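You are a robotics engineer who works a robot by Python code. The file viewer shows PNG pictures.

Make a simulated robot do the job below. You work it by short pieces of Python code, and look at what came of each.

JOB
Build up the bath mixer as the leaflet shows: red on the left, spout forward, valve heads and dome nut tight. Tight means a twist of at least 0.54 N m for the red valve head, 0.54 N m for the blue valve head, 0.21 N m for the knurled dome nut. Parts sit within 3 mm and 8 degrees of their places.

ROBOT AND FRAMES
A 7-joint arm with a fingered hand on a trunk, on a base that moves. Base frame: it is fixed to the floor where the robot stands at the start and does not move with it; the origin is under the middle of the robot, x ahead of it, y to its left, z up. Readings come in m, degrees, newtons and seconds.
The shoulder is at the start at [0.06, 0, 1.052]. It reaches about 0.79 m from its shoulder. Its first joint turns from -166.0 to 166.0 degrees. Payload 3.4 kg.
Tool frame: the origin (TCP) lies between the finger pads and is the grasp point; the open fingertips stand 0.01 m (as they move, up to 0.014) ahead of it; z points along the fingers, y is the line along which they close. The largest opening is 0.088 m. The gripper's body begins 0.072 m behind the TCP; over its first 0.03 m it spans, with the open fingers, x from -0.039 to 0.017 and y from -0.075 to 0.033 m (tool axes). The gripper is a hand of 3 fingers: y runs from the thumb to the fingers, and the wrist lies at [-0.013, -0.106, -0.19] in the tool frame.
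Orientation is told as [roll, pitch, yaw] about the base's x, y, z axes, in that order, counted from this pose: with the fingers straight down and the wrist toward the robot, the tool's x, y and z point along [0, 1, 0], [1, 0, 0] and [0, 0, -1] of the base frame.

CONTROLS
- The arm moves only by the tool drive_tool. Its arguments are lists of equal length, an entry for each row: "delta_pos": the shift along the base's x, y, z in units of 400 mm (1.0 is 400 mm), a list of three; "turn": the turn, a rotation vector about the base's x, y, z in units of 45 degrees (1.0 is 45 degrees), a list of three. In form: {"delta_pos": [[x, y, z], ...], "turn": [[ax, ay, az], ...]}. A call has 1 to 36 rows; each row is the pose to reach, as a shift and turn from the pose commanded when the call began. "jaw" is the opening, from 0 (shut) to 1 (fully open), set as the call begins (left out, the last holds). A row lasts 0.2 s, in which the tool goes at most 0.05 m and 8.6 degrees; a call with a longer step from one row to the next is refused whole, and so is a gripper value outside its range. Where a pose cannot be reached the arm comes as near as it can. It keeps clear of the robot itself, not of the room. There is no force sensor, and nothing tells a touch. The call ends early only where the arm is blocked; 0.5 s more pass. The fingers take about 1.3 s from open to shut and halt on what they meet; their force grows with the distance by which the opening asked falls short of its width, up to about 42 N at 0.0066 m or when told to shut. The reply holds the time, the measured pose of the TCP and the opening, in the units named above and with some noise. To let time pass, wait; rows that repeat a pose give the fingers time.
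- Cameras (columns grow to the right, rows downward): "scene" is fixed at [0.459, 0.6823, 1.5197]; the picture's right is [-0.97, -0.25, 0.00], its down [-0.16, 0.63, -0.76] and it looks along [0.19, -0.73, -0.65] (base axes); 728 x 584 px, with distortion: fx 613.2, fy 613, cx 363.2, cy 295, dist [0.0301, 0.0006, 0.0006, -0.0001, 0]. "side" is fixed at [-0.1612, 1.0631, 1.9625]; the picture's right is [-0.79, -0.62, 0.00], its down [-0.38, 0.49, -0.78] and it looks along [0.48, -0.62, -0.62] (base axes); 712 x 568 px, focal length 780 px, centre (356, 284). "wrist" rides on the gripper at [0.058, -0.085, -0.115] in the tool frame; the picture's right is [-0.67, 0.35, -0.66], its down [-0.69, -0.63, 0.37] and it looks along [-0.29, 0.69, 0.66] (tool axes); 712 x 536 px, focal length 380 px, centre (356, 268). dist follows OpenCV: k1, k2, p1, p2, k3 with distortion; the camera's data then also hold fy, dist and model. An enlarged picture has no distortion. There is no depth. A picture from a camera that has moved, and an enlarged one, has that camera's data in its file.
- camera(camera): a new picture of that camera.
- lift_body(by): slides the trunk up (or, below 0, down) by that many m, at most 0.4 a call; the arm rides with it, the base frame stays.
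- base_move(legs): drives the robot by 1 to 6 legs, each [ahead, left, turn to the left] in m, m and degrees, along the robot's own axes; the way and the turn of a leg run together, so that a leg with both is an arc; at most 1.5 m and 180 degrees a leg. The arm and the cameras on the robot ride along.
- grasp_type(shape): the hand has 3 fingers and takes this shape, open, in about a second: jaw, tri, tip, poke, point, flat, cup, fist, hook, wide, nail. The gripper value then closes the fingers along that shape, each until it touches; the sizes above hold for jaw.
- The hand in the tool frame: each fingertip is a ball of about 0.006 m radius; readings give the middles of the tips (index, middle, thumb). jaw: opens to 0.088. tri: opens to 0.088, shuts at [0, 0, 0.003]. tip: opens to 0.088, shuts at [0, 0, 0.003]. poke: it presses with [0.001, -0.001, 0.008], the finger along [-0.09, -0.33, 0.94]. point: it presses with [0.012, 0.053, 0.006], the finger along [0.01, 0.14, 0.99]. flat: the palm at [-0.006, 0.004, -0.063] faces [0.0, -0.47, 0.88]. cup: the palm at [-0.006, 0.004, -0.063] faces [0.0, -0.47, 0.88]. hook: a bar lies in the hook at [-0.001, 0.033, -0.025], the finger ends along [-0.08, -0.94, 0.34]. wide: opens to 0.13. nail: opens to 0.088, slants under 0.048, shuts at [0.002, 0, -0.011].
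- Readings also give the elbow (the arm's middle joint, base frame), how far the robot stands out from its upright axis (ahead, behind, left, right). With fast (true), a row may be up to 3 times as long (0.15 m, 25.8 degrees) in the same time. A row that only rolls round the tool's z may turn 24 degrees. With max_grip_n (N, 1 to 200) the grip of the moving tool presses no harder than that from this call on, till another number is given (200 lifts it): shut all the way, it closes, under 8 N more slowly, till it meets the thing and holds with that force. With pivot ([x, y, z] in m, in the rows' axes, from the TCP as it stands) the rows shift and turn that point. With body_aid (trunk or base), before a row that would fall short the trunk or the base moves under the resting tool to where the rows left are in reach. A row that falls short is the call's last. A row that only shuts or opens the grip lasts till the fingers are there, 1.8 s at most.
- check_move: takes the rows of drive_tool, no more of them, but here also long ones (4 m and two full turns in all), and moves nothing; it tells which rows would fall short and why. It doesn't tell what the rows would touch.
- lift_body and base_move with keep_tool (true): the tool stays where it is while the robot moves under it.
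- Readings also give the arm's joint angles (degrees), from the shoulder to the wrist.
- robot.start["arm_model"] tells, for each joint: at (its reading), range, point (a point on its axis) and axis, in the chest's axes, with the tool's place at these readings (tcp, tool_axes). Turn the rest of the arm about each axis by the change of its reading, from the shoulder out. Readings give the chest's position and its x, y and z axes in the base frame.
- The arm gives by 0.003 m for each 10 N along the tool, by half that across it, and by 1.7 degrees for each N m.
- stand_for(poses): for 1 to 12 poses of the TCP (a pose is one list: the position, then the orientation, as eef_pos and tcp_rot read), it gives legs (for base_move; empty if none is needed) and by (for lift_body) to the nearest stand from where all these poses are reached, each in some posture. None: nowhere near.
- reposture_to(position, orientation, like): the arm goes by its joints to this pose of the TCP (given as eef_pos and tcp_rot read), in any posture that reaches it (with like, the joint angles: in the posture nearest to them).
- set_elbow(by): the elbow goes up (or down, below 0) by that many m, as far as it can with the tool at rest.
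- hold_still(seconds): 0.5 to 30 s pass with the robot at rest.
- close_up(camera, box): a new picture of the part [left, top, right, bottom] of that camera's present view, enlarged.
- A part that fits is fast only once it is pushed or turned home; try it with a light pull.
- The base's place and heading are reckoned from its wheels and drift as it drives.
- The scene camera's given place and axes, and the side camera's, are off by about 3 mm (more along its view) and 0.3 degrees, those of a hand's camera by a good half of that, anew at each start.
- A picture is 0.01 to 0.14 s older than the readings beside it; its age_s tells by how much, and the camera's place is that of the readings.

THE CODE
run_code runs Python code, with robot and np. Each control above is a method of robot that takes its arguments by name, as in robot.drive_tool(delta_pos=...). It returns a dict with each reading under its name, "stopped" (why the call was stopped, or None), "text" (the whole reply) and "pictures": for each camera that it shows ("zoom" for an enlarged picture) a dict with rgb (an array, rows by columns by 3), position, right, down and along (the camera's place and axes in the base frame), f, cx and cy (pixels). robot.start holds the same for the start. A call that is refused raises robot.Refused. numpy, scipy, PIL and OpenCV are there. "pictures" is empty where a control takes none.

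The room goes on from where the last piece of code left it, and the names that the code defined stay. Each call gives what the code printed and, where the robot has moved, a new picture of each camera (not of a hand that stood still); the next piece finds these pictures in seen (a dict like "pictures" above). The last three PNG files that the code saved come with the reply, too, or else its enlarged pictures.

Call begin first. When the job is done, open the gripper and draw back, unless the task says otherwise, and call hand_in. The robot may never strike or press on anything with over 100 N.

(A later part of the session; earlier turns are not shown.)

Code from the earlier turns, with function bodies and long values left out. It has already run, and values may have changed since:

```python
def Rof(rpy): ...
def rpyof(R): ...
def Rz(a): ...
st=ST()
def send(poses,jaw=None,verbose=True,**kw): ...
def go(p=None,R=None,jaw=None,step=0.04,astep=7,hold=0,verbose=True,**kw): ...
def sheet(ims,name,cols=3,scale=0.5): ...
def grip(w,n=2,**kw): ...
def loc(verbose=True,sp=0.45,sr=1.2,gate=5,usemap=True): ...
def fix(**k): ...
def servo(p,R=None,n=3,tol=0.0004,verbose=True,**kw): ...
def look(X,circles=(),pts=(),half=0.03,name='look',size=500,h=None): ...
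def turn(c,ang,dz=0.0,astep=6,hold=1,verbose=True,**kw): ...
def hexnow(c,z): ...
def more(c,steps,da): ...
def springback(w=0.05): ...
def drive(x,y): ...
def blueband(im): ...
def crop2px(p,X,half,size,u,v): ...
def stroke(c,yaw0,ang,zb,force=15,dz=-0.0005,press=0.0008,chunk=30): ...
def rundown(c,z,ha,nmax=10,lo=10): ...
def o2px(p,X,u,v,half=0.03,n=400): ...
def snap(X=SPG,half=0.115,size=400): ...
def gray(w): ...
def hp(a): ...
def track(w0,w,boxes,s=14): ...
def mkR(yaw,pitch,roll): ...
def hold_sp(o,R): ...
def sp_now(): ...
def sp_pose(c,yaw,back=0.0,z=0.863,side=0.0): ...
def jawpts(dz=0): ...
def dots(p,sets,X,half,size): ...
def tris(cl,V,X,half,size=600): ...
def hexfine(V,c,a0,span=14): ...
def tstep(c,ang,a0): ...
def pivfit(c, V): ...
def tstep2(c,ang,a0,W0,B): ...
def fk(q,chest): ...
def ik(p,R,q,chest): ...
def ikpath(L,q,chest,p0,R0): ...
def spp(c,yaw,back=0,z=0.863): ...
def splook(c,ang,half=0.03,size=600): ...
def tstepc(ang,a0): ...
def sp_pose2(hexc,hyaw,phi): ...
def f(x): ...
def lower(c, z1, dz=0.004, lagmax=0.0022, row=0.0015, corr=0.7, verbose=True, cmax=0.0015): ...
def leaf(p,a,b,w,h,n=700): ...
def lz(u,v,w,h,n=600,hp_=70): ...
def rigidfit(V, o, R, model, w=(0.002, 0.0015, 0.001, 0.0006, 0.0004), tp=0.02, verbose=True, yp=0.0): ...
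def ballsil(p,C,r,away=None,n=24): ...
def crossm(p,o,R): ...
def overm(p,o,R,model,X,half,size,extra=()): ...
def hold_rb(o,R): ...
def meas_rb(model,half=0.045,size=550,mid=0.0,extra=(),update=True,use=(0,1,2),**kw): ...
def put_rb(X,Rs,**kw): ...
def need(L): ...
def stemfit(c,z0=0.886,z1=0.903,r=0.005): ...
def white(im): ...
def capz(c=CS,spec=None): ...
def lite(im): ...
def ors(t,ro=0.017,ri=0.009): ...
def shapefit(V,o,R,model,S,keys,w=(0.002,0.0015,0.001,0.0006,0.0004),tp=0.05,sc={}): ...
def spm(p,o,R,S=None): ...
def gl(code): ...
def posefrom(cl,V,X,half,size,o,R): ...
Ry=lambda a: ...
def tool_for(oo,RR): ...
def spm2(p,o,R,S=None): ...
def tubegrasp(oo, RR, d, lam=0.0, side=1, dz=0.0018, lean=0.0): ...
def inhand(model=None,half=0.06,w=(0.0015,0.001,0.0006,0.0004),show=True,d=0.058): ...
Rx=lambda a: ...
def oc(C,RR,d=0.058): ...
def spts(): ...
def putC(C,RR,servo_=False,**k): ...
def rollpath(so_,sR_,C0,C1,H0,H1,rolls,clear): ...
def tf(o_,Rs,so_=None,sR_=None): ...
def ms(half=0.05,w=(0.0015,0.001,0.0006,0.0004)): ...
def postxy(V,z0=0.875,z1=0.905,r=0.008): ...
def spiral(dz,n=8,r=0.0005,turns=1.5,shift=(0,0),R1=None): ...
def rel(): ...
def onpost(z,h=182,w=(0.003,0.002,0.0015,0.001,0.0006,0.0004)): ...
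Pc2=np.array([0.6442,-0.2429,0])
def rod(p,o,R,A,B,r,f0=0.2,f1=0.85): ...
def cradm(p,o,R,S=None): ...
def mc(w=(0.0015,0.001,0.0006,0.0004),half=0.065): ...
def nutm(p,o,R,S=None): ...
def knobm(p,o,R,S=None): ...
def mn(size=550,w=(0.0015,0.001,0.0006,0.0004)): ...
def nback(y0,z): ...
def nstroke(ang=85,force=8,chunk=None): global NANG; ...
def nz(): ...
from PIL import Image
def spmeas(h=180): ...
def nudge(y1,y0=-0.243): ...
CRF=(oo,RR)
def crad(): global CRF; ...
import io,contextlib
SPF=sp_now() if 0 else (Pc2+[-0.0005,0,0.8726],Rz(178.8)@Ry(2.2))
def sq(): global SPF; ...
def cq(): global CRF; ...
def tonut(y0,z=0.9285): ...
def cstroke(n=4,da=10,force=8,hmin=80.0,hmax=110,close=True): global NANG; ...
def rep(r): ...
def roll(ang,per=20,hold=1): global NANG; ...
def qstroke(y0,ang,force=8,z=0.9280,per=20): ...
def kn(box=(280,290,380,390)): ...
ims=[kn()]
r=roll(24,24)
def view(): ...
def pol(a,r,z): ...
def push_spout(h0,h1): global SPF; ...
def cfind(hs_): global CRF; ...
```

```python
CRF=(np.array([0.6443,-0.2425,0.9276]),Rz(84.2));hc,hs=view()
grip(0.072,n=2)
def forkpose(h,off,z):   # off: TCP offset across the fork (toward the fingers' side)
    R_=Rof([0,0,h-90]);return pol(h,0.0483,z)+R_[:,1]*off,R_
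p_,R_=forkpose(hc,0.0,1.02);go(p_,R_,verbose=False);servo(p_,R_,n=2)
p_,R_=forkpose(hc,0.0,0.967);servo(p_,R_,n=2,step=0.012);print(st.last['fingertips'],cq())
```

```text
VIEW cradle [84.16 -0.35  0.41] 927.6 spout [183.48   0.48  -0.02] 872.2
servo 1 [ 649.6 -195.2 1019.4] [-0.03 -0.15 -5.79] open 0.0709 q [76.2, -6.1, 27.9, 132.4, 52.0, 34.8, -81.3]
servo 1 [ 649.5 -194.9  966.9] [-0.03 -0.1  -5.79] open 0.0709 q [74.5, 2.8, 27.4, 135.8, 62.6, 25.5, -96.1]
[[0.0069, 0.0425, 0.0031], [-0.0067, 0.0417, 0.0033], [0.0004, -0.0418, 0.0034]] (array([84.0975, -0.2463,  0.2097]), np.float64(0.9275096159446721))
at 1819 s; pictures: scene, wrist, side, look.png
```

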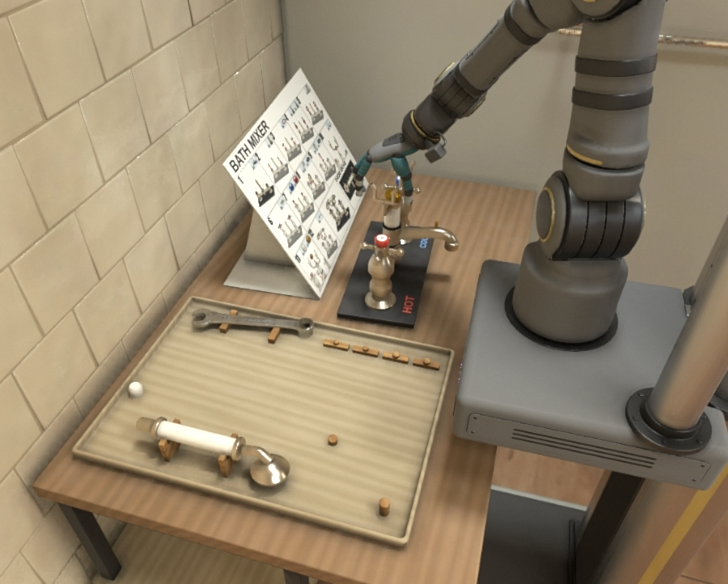

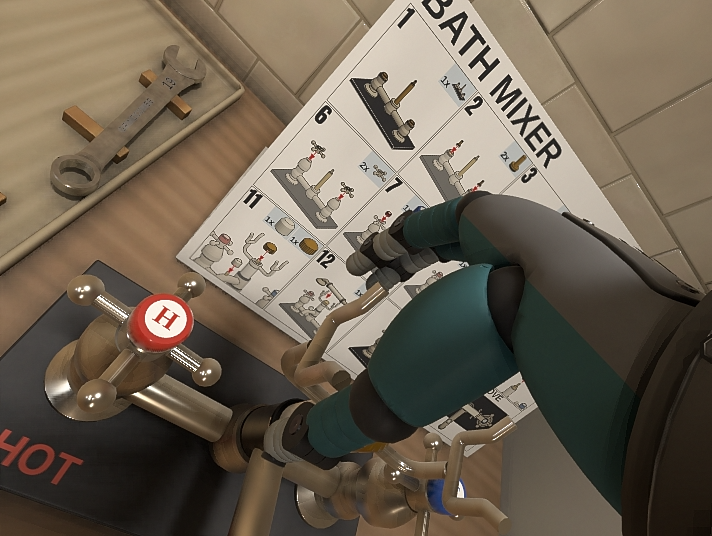

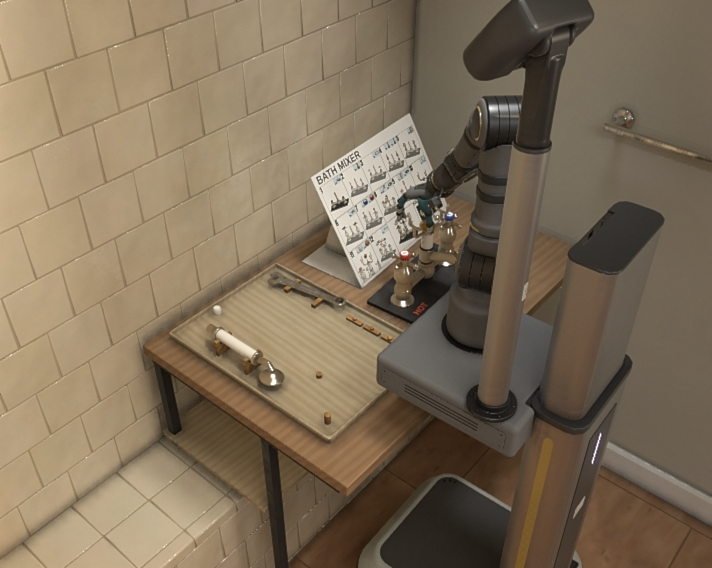

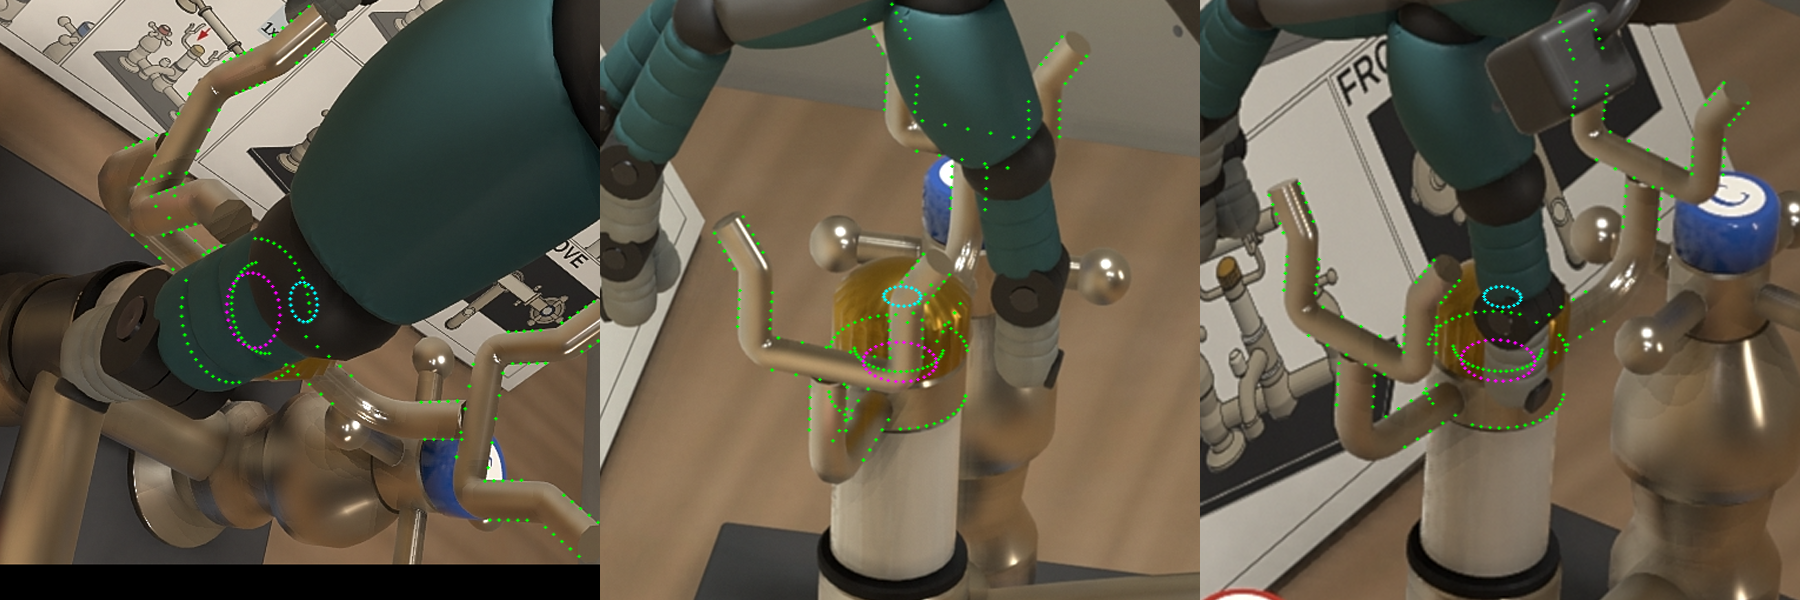

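```python
p_,R_=forkpose(hc,-0.008,0.967);go(p_,R_,step=0.003,hold=1,verbose=False);print(cq())
h=hc
for i in range(12):
    h+=2;p_,R_=forkpose(h,-0.008,0.967);r=go(p_,R_,hold=1,verbose=False)
    e,z=cq();s,_=sq();print(round(h,1),np.round(e,1),np.round(s,1),np.round((st.mp-st.p)*1e3,1))
    if e[0]>94.5: break
```

```text
(array([84.1343, -0.3504,  0.1721]), np.float64(0.9277148821111162))
86.2 [84.1 -0.2  0.2] [183.8   0.7   0.1] [-0.5 -0.6 -0.5]
88.2 [84.1 -0.2  0.4] [183.8   0.7   0.2] [ 0.1 -0.4  0.3]
90.2 [84.1 -0.3  0.2] [183.8   0.7   0. ] [-0.  -0.7  0.2]
92.2 [84.2 -0.6  0.4] [183.8   0.8   0.2] [-0.  0. -0.]
94.2 [84.2 -1.   0.3] [183.9   0.7   0.2] [ 0.2 -0.7 -0.1]
96.2 [84.9 -1.1  0.1] [183.7   0.8  -0.1] [ 0.3 -0.6  0.9]
98.2 [86.1 -0.4 -0.1] [184.    0.9  -0.3] [ 0.1 -1.2 -0.3]
100.2 [88.1 -0.5 -0. ] [184.3   0.8  -0.3] [-0.4 -1.   0.3]
102.2 [89.3 -0.5  0.3] [184.7   0.4  -0.3] [-0.1 -1.4  0.2]
104.2 [91.2 -0.5  0.2] [185.6   0.3  -0.2] [ 0.3 -0.9  0.1]
106.2 [94.2 -0.3  0.1] [186.7   0.4   0. ] [-0.2 -1.6  0.8]
108.2 [96.4 -0.4  0.1] [188.2   0.3  -0.1] [-0.1 -1.3  0.2]
at 1827 s; pictures: scene, wrist, side, look.png
```

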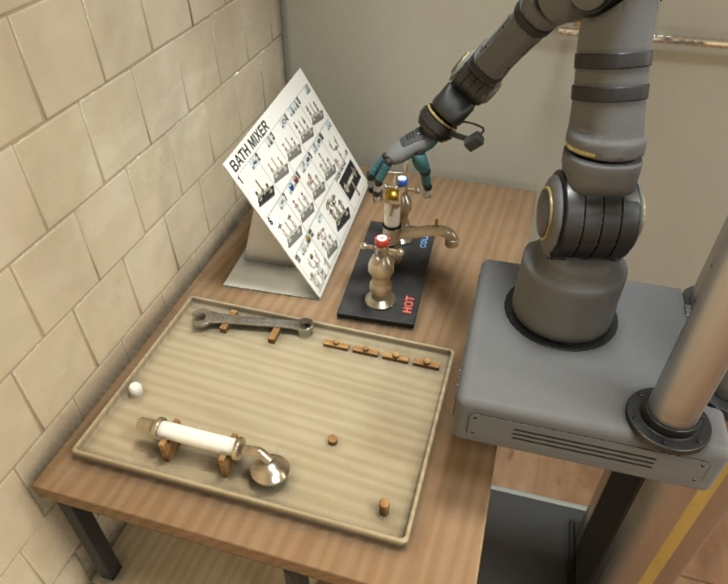

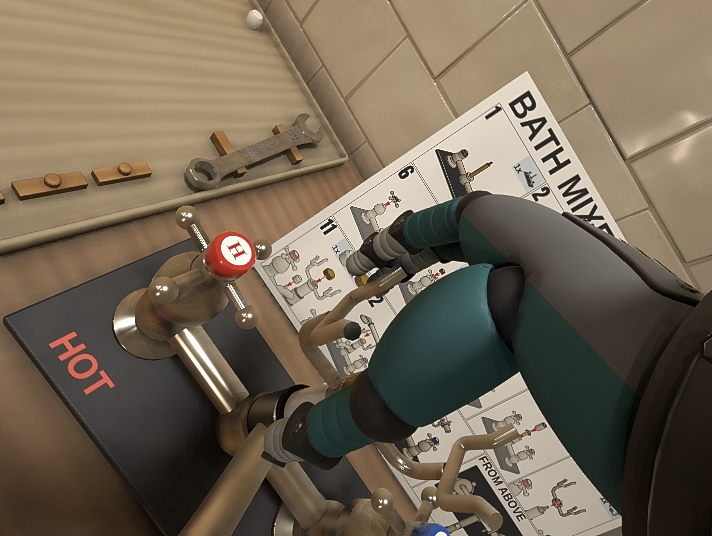

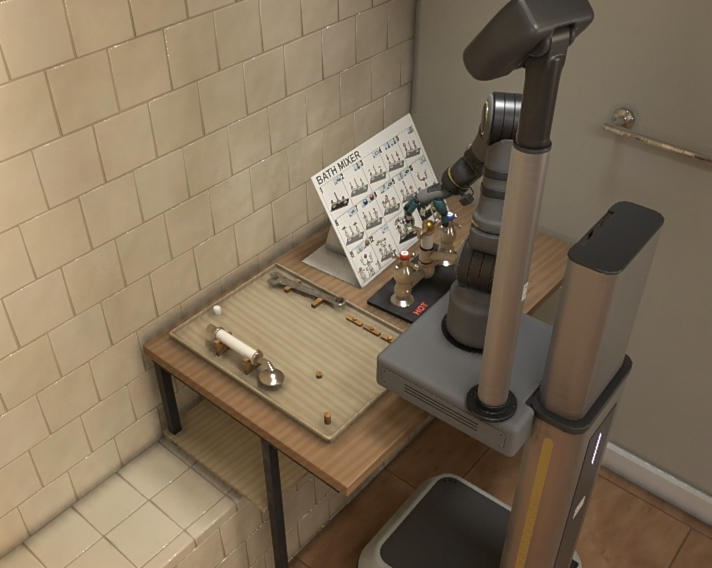

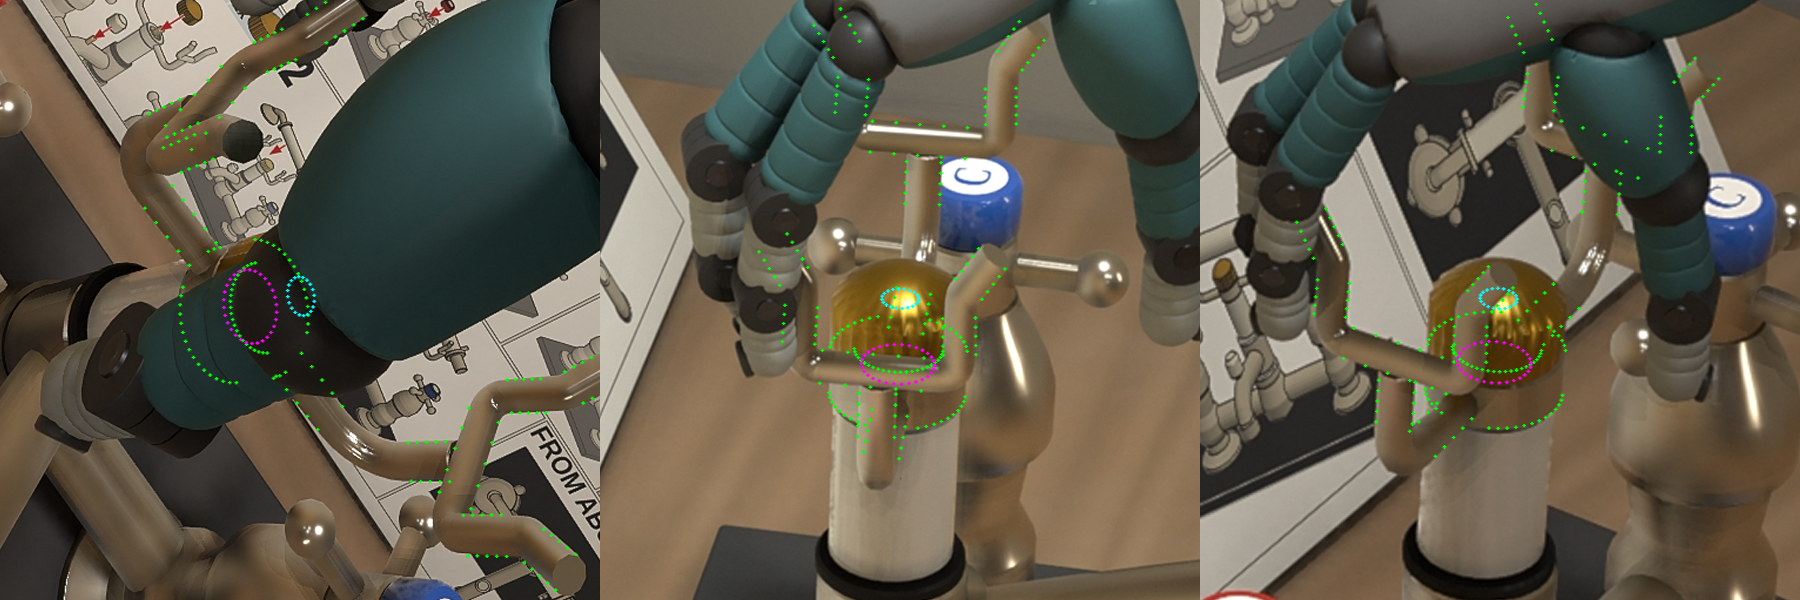

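```python
h+=4.2;p_,R_=forkpose(h,-0.008,0.967);r=go(p_,R_,hold=1,verbose=False)
CRF=(CRF[0],Rz(100.3));print(cq(),sq())
p_,R_=forkpose(h-6,-0.003,0.967);go(p_,R_,verbose=False)
p_,R_=forkpose(100,0.0,0.967);go(p_,R_,hold=1,verbose=False)
go(st.p+[0,0,0.055],step=0.02,verbose=False);fix(verbose=False);grip(0.036,n=2)
hc,hs=view()
```

```text
(array([100.8388,  -0.2694,   0.1087]), np.float64(0.9273965001493848)) (array([190.3299,   0.442 ,  -0.467 ]), np.float64(0.8724663432880387))
VIEW cradle [100.53  -0.46  -0.05] 927.4 spout [190.74   0.54   0.47] 872.1
at 1833 s; pictures: scene, wrist, side, look.png
```

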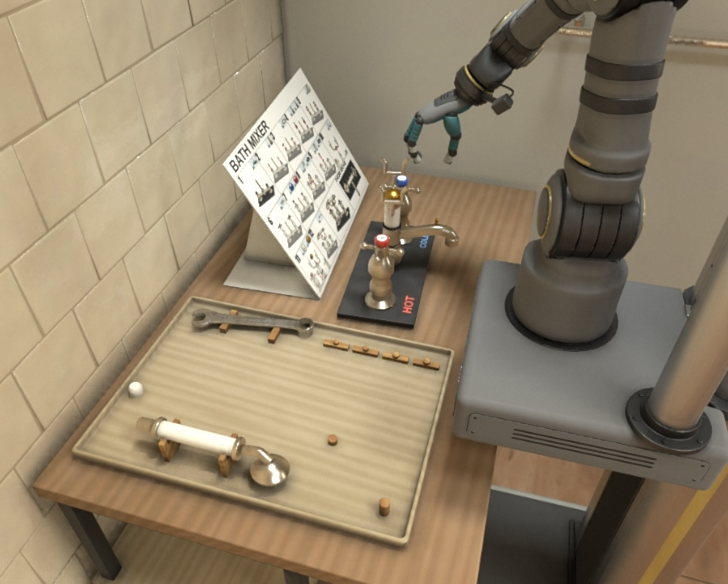

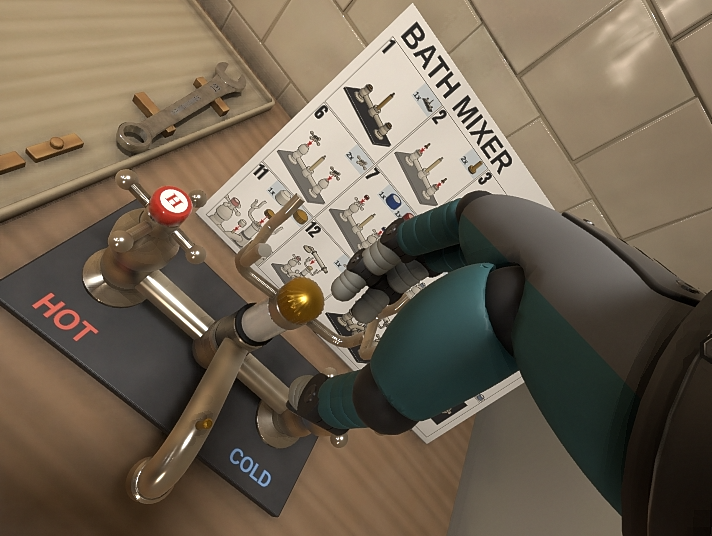

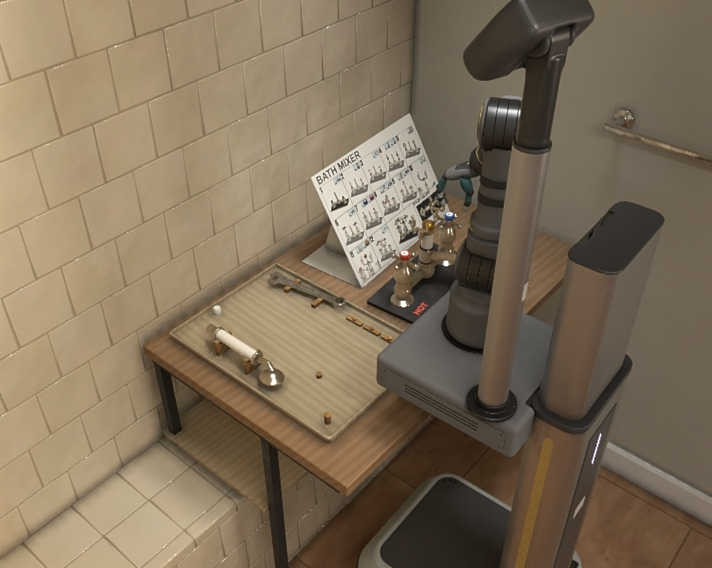

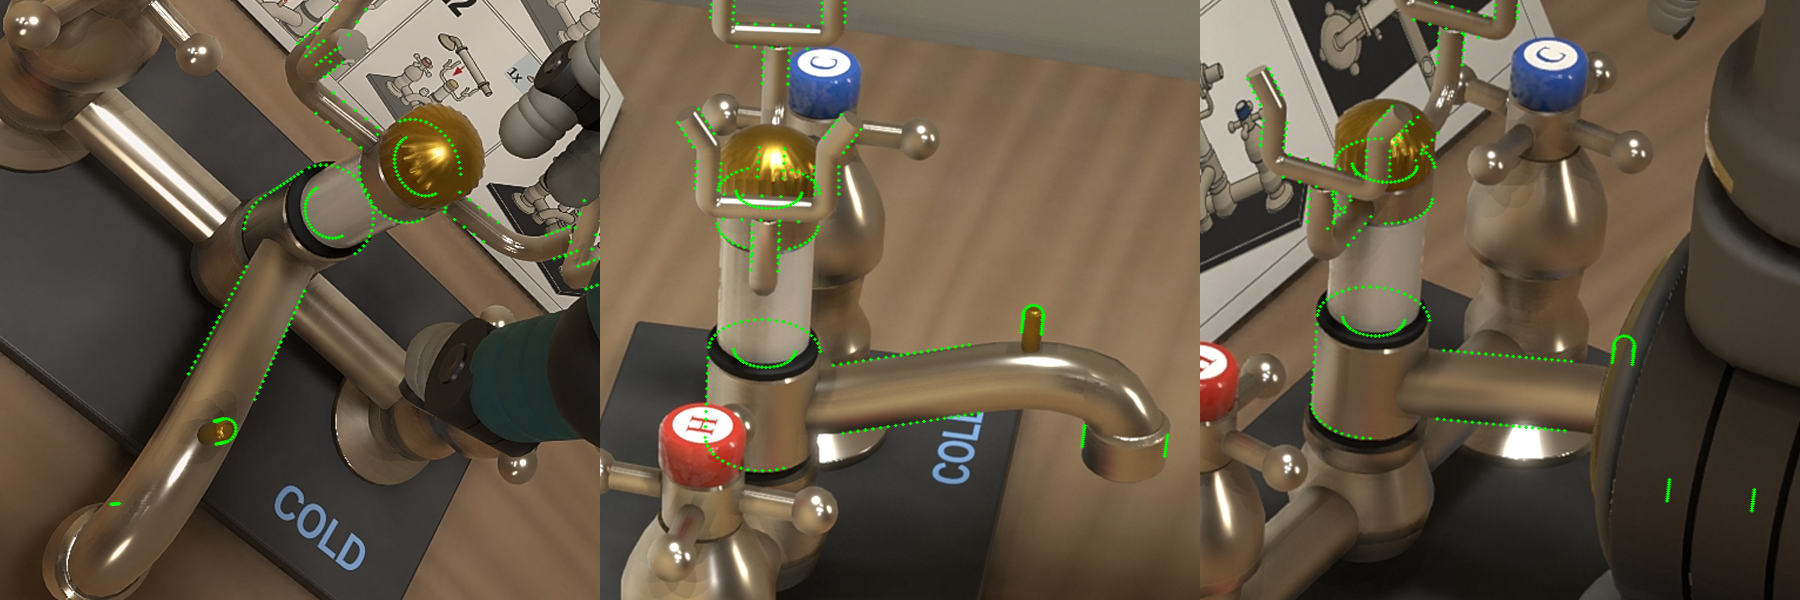

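```python
tonut(55,0.9275);rep(st.last)
grip(0.019,n=2,max_grip_n=11)
ims=[kn()]
for i in range(3):
    r=roll(24,24);rep(r);ims.append(kn())
springback(0.036)
Image.fromarray(np.hstack([np.array(Image.fromarray(i).resize((450,450))) for i in ims])).save('knurl.png')
```

```text
1309 t 1839.4 cr [100.5   0.1   0. ] 926.7 sp [190.8   0.6   0.7] 872.4 yaw 54.8 lag -0.16 tipx [ 7.  -6.9  0.1] open 0.0366
1333 t 1841.4 cr [98.4 -0.6  0.2] 927.5 sp [189.7   0.5  -0.2] 872.5 yaw 30.8 lag -0.16 tipx [ 8.1 -6.2 -1.7] open 0.0232
1357 t 1842.5 cr [97.1 -0.6  0.4] 927.2 sp [189.7   0.4   1. ] 872.1 yaw 6.8 lag -0.16 tipx [ 8.1 -6.2 -0.5] open 0.0233
1381 t 1843.3 cr [96.3 -0.5  0.2] 927.2 sp [189.3   0.5   0.7] 872.5 yaw -17.2 lag -0.16 tipx [ 8.1 -6.2  0.1] open 0.0233
spring-back [-0.06  0.03  0.08] reading 0.0 -> N m 0.05 [ 0.2 -0.8 -0.9]
at 1845 s; pictures: scene, wrist, side, look.png, knurl.png
```

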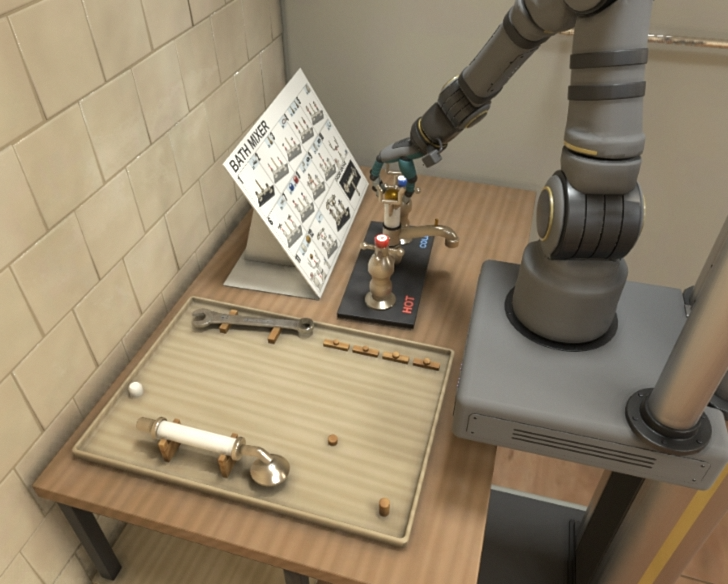

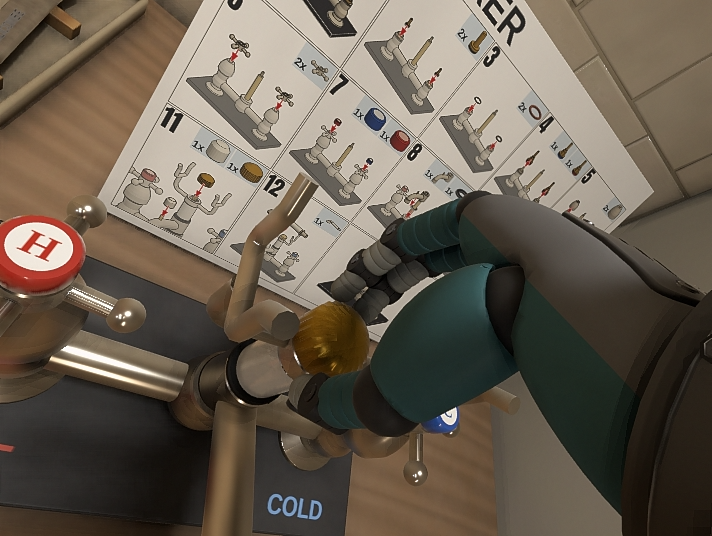

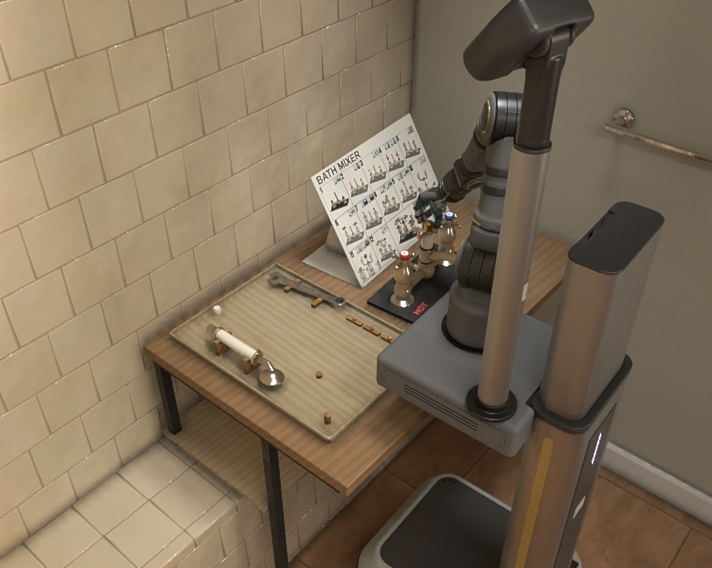

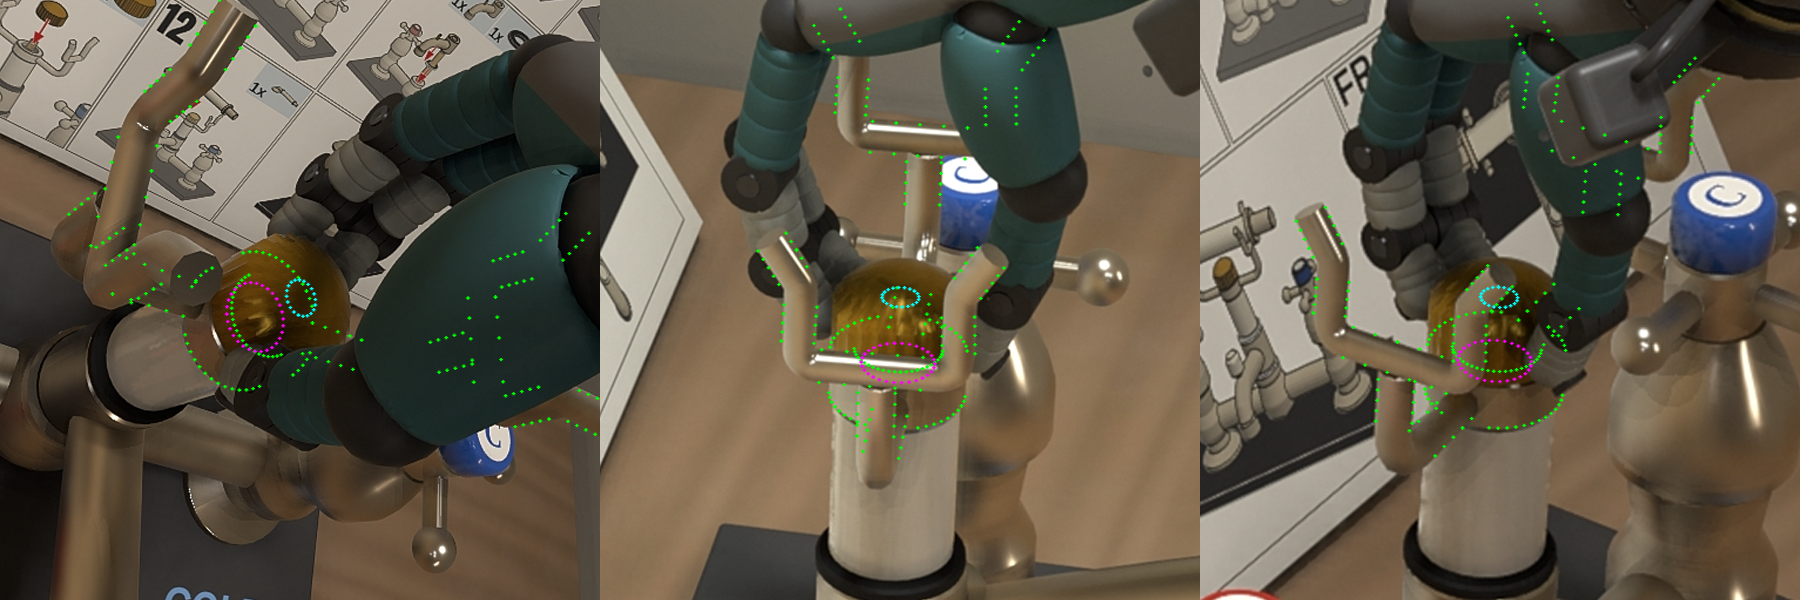

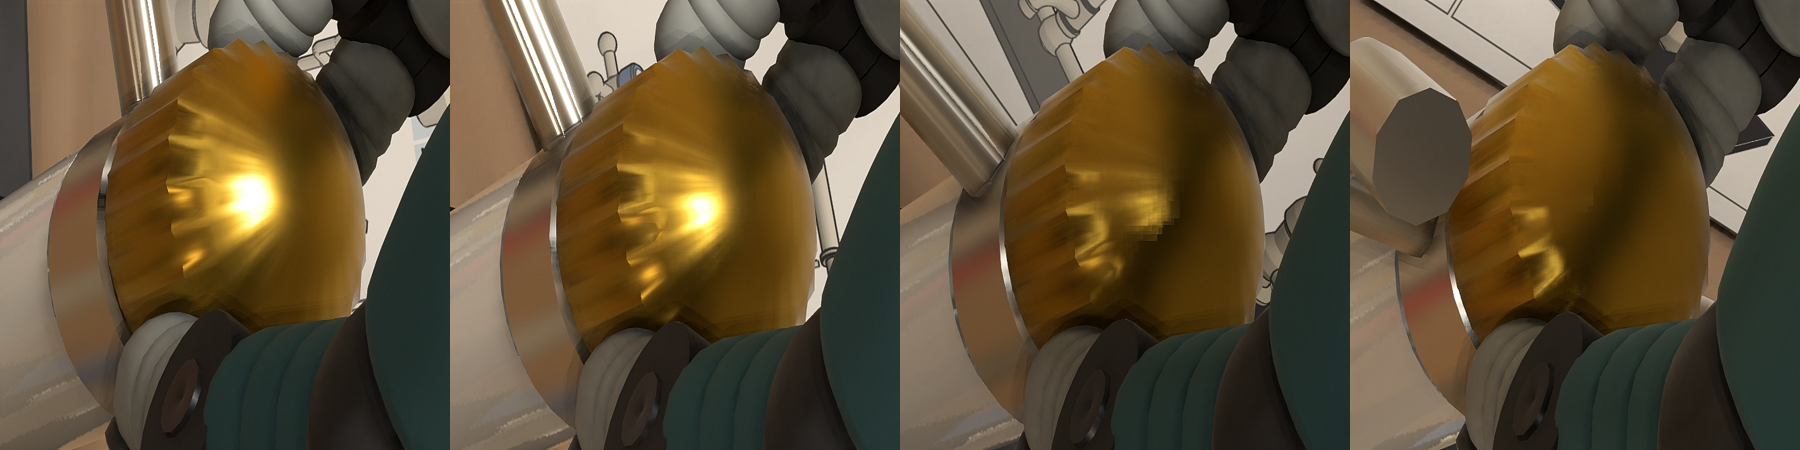

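```python
def tstroke(y0=52,steps=(24,24,24),force=11,z=0.9273):
    fix(verbose=False)
    cur=rpyof(st.R)[2];turn(Pc2,(y0-cur)*0.5,astep=8,verbose=False,hold=0);tonut(y0,z);rep(st.last)
    grip(0.019,n=2,max_grip_n=force)
    ims=[kn()]
    for a in steps:
        r=roll(a,24);rep(r);ims.append(kn())
    springback(0.036)
    Image.fromarray(np.hstack([np.array(Image.fromarray(i).resize((450,450))) for i in ims])).save('knurl.png')
tstroke()
```

```text
1381 t 1848.7 cr [96.   0.1  0.4] 927.3 sp [189.    0.6   0.2] 872.4 yaw 52.0 lag -0.10 tipx [ 7.1 -7.3 -0.1] open 0.0356
1405 t 1851.1 cr [94.   0.   0.5] 927.1 sp [188.    0.3   0. ] 872.4 yaw 27.9 lag -0.20 tipx [ 6.9 -6.8 -1.6] open 0.0225
1429 t 1851.9 cr [93.2 -0.3  0.4] 927.5 sp [187.8   0.2   0.5] 872.6 yaw 3.9 lag -0.20 tipx [ 6.9 -7.3 -0.8] open 0.0228
1453 t 1852.8 cr [91.5 -0.5  0.3] 927.1 sp [187.7   0.1   0.3] 872.4 yaw -20.1 lag -0.20 tipx [ 6.8 -7.7 -1.4] open 0.0233
spring-back [-0.06 -0.03 -0.01] reading 0.0 -> N m -0.0 [-0.6 -2.  -0.1]
at 1854 s; pictures: scene, wrist, side, look.png, knurl.png
```

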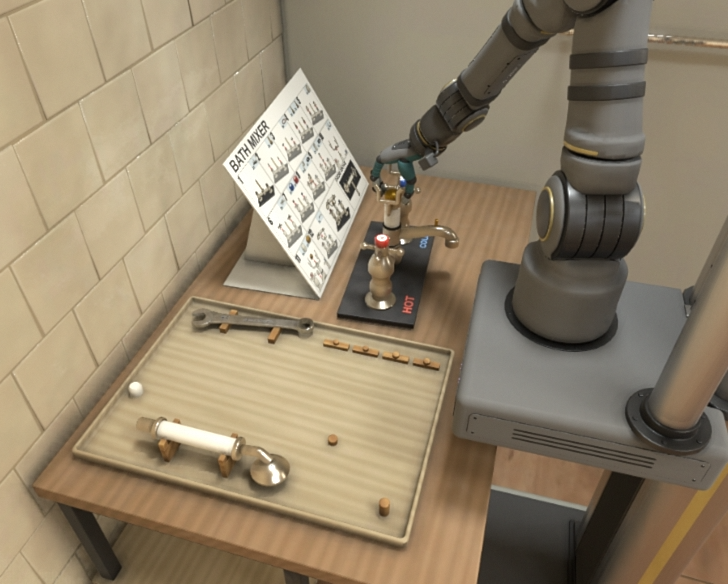

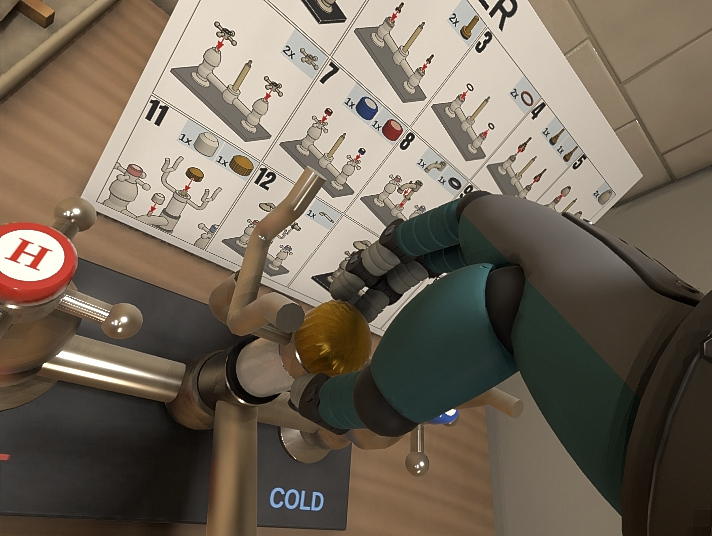

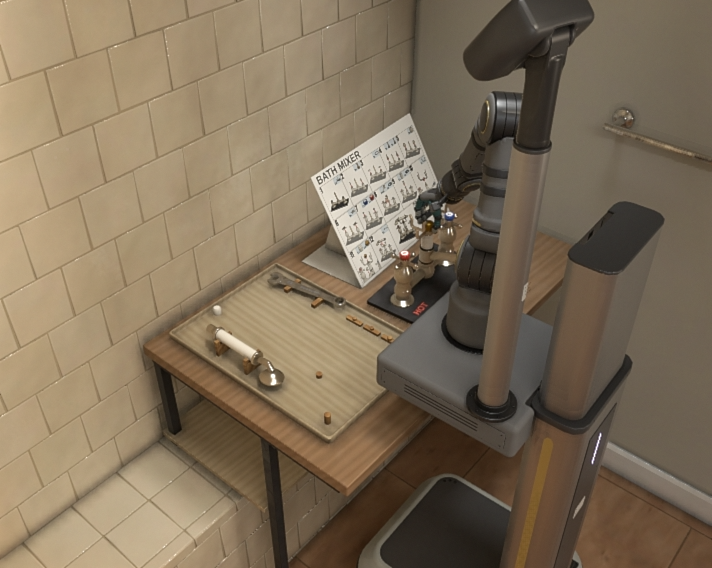

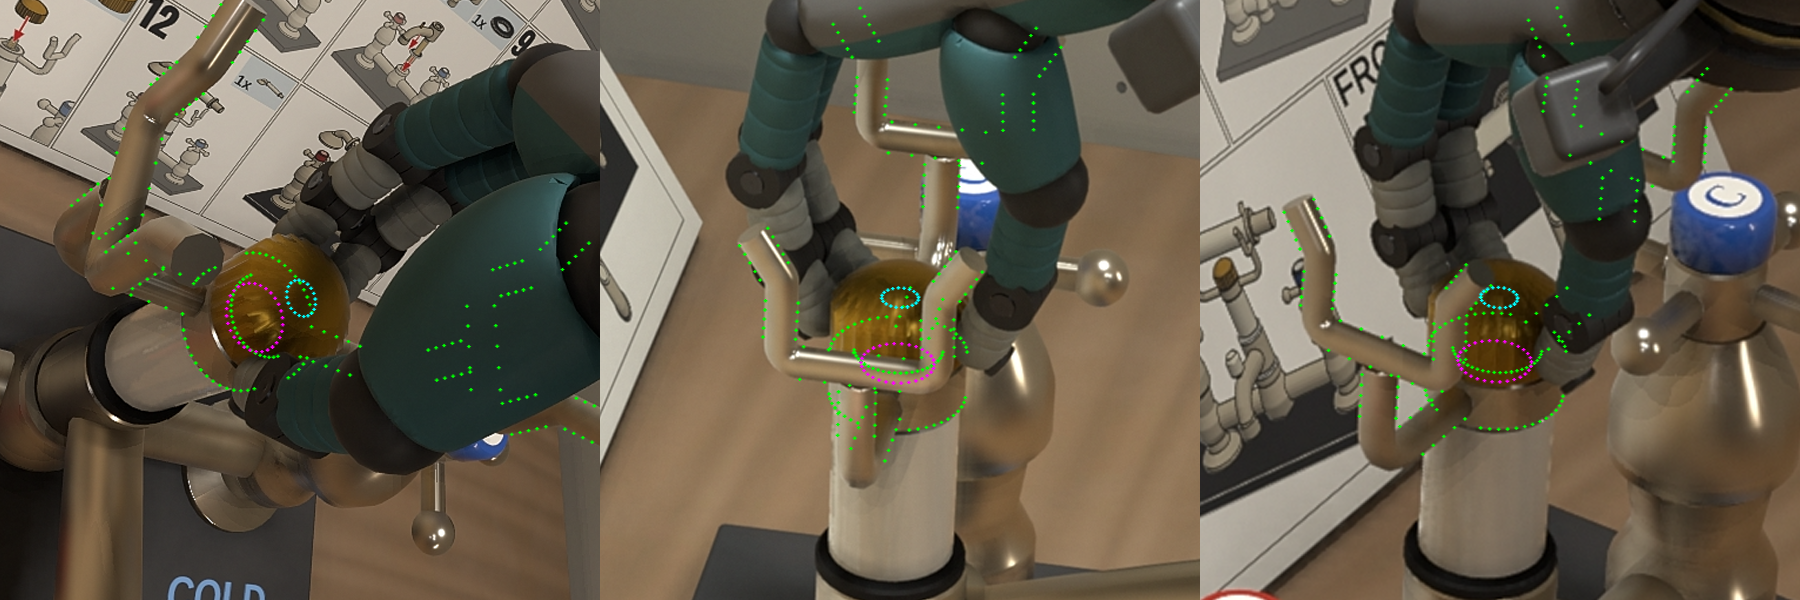

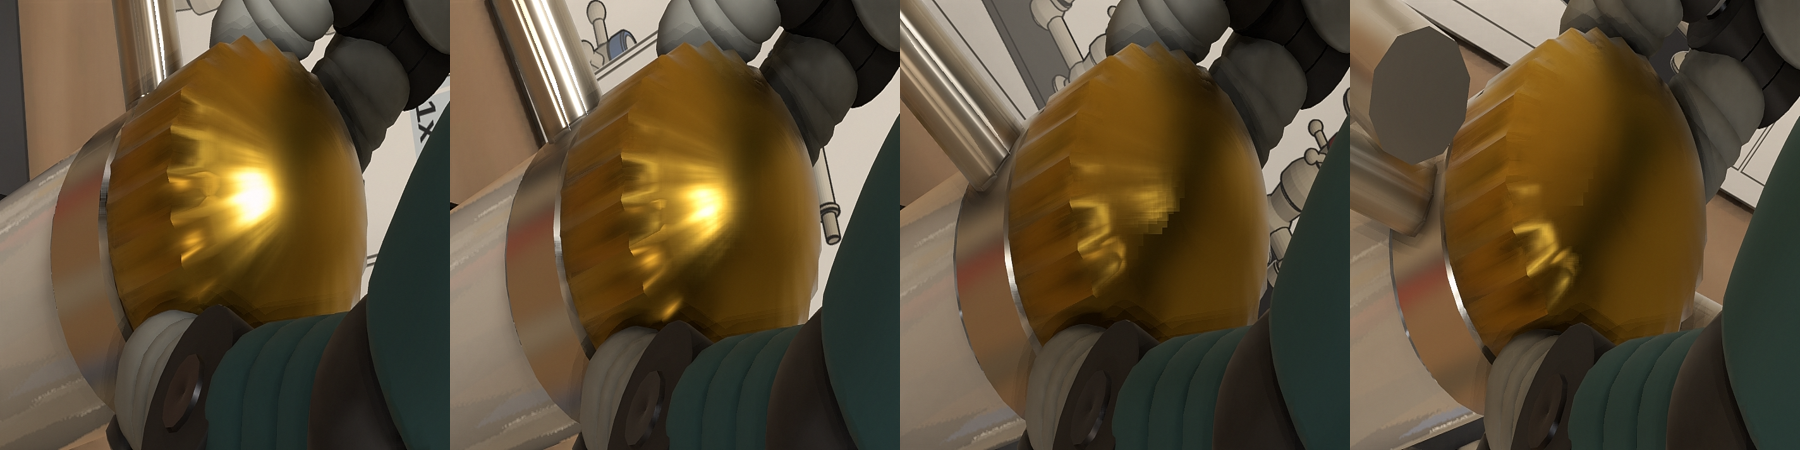

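```python
fix(verbose=False)
cur=rpyof(st.R)[2];turn(Pc2,(50-cur)*0.5,astep=8,verbose=False,hold=0);tonut(50,0.9273);rep(st.last)
grip(0.019,n=2,max_grip_n=11)
def kn2():
    return robot.close_up(camera='wrist',box=[285,295,365,375])['pictures']['zoom']['rgb']
ims=[kn2()]
for i in range(5):
    r=roll(3);ims.append(kn2());print(r['tcp_rot'],round(rpyof(st.R)[2],2),r['fingertips'],r['opening'])
rep(r)
I=[np.array(Image.fromarray(i).resize((560,560))) for i in ims]
for im in I:
    for y in range(0,560,40): im[y,:12]=[0,255,0]
Image.fromarray(np.vstack([np.hstack(I[:3]),np.hstack(I[3:])])).save('knurl.png')
```

```text
1453 t 1857.9 cr [92.  -0.2  0.5] 927.4 sp [187.9   0.3   0.2] 872.3 yaw 50.4 lag -0.02 tipx [ 6.6 -6.7  0.6] open 0.0355
[-0.1, 0.0, 47.4] 47.42 [[0.0069, 0.0159, 0.003], [-0.007, 0.0168, 0.0031], [-0.0001, -0.0188, 0.0012]] 0.0235
[-0.1, 0.0, 44.7] 44.42 [[0.0069, 0.0159, 0.003], [-0.0074, 0.0178, 0.0033], [-0.0013, -0.0186, 0.0026]] 0.0234
[-0.2, -0.1, 41.7] 41.42 [[0.0084, 0.0166, 0.0032], [-0.0075, 0.0174, 0.003], [-0.0018, -0.0179, 0.0018]] 0.0238
[0.0, 0.0, 38.4] 38.42 [[0.0084, 0.0166, 0.0032], [-0.0075, 0.0174, 0.003], [-0.0018, -0.0179, 0.0018]] 0.0231
[-0.1, 0.0, 35.7] 35.42 [[0.0079, 0.0172, 0.0026], [-0.0075, 0.0174, 0.003], [-0.0018, -0.0179, 0.0018]] 0.0238
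1468 t 1862.2 cr [89.7 -0.   0.5] 927.4 sp [187.1   0.2   0.1] 872.8 yaw 35.7 lag 0.28 tipx [ 7.9 -7.5 -1.8] open 0.0238
at 1862 s; pictures: scene, wrist, side, look.png, knurl.png
```

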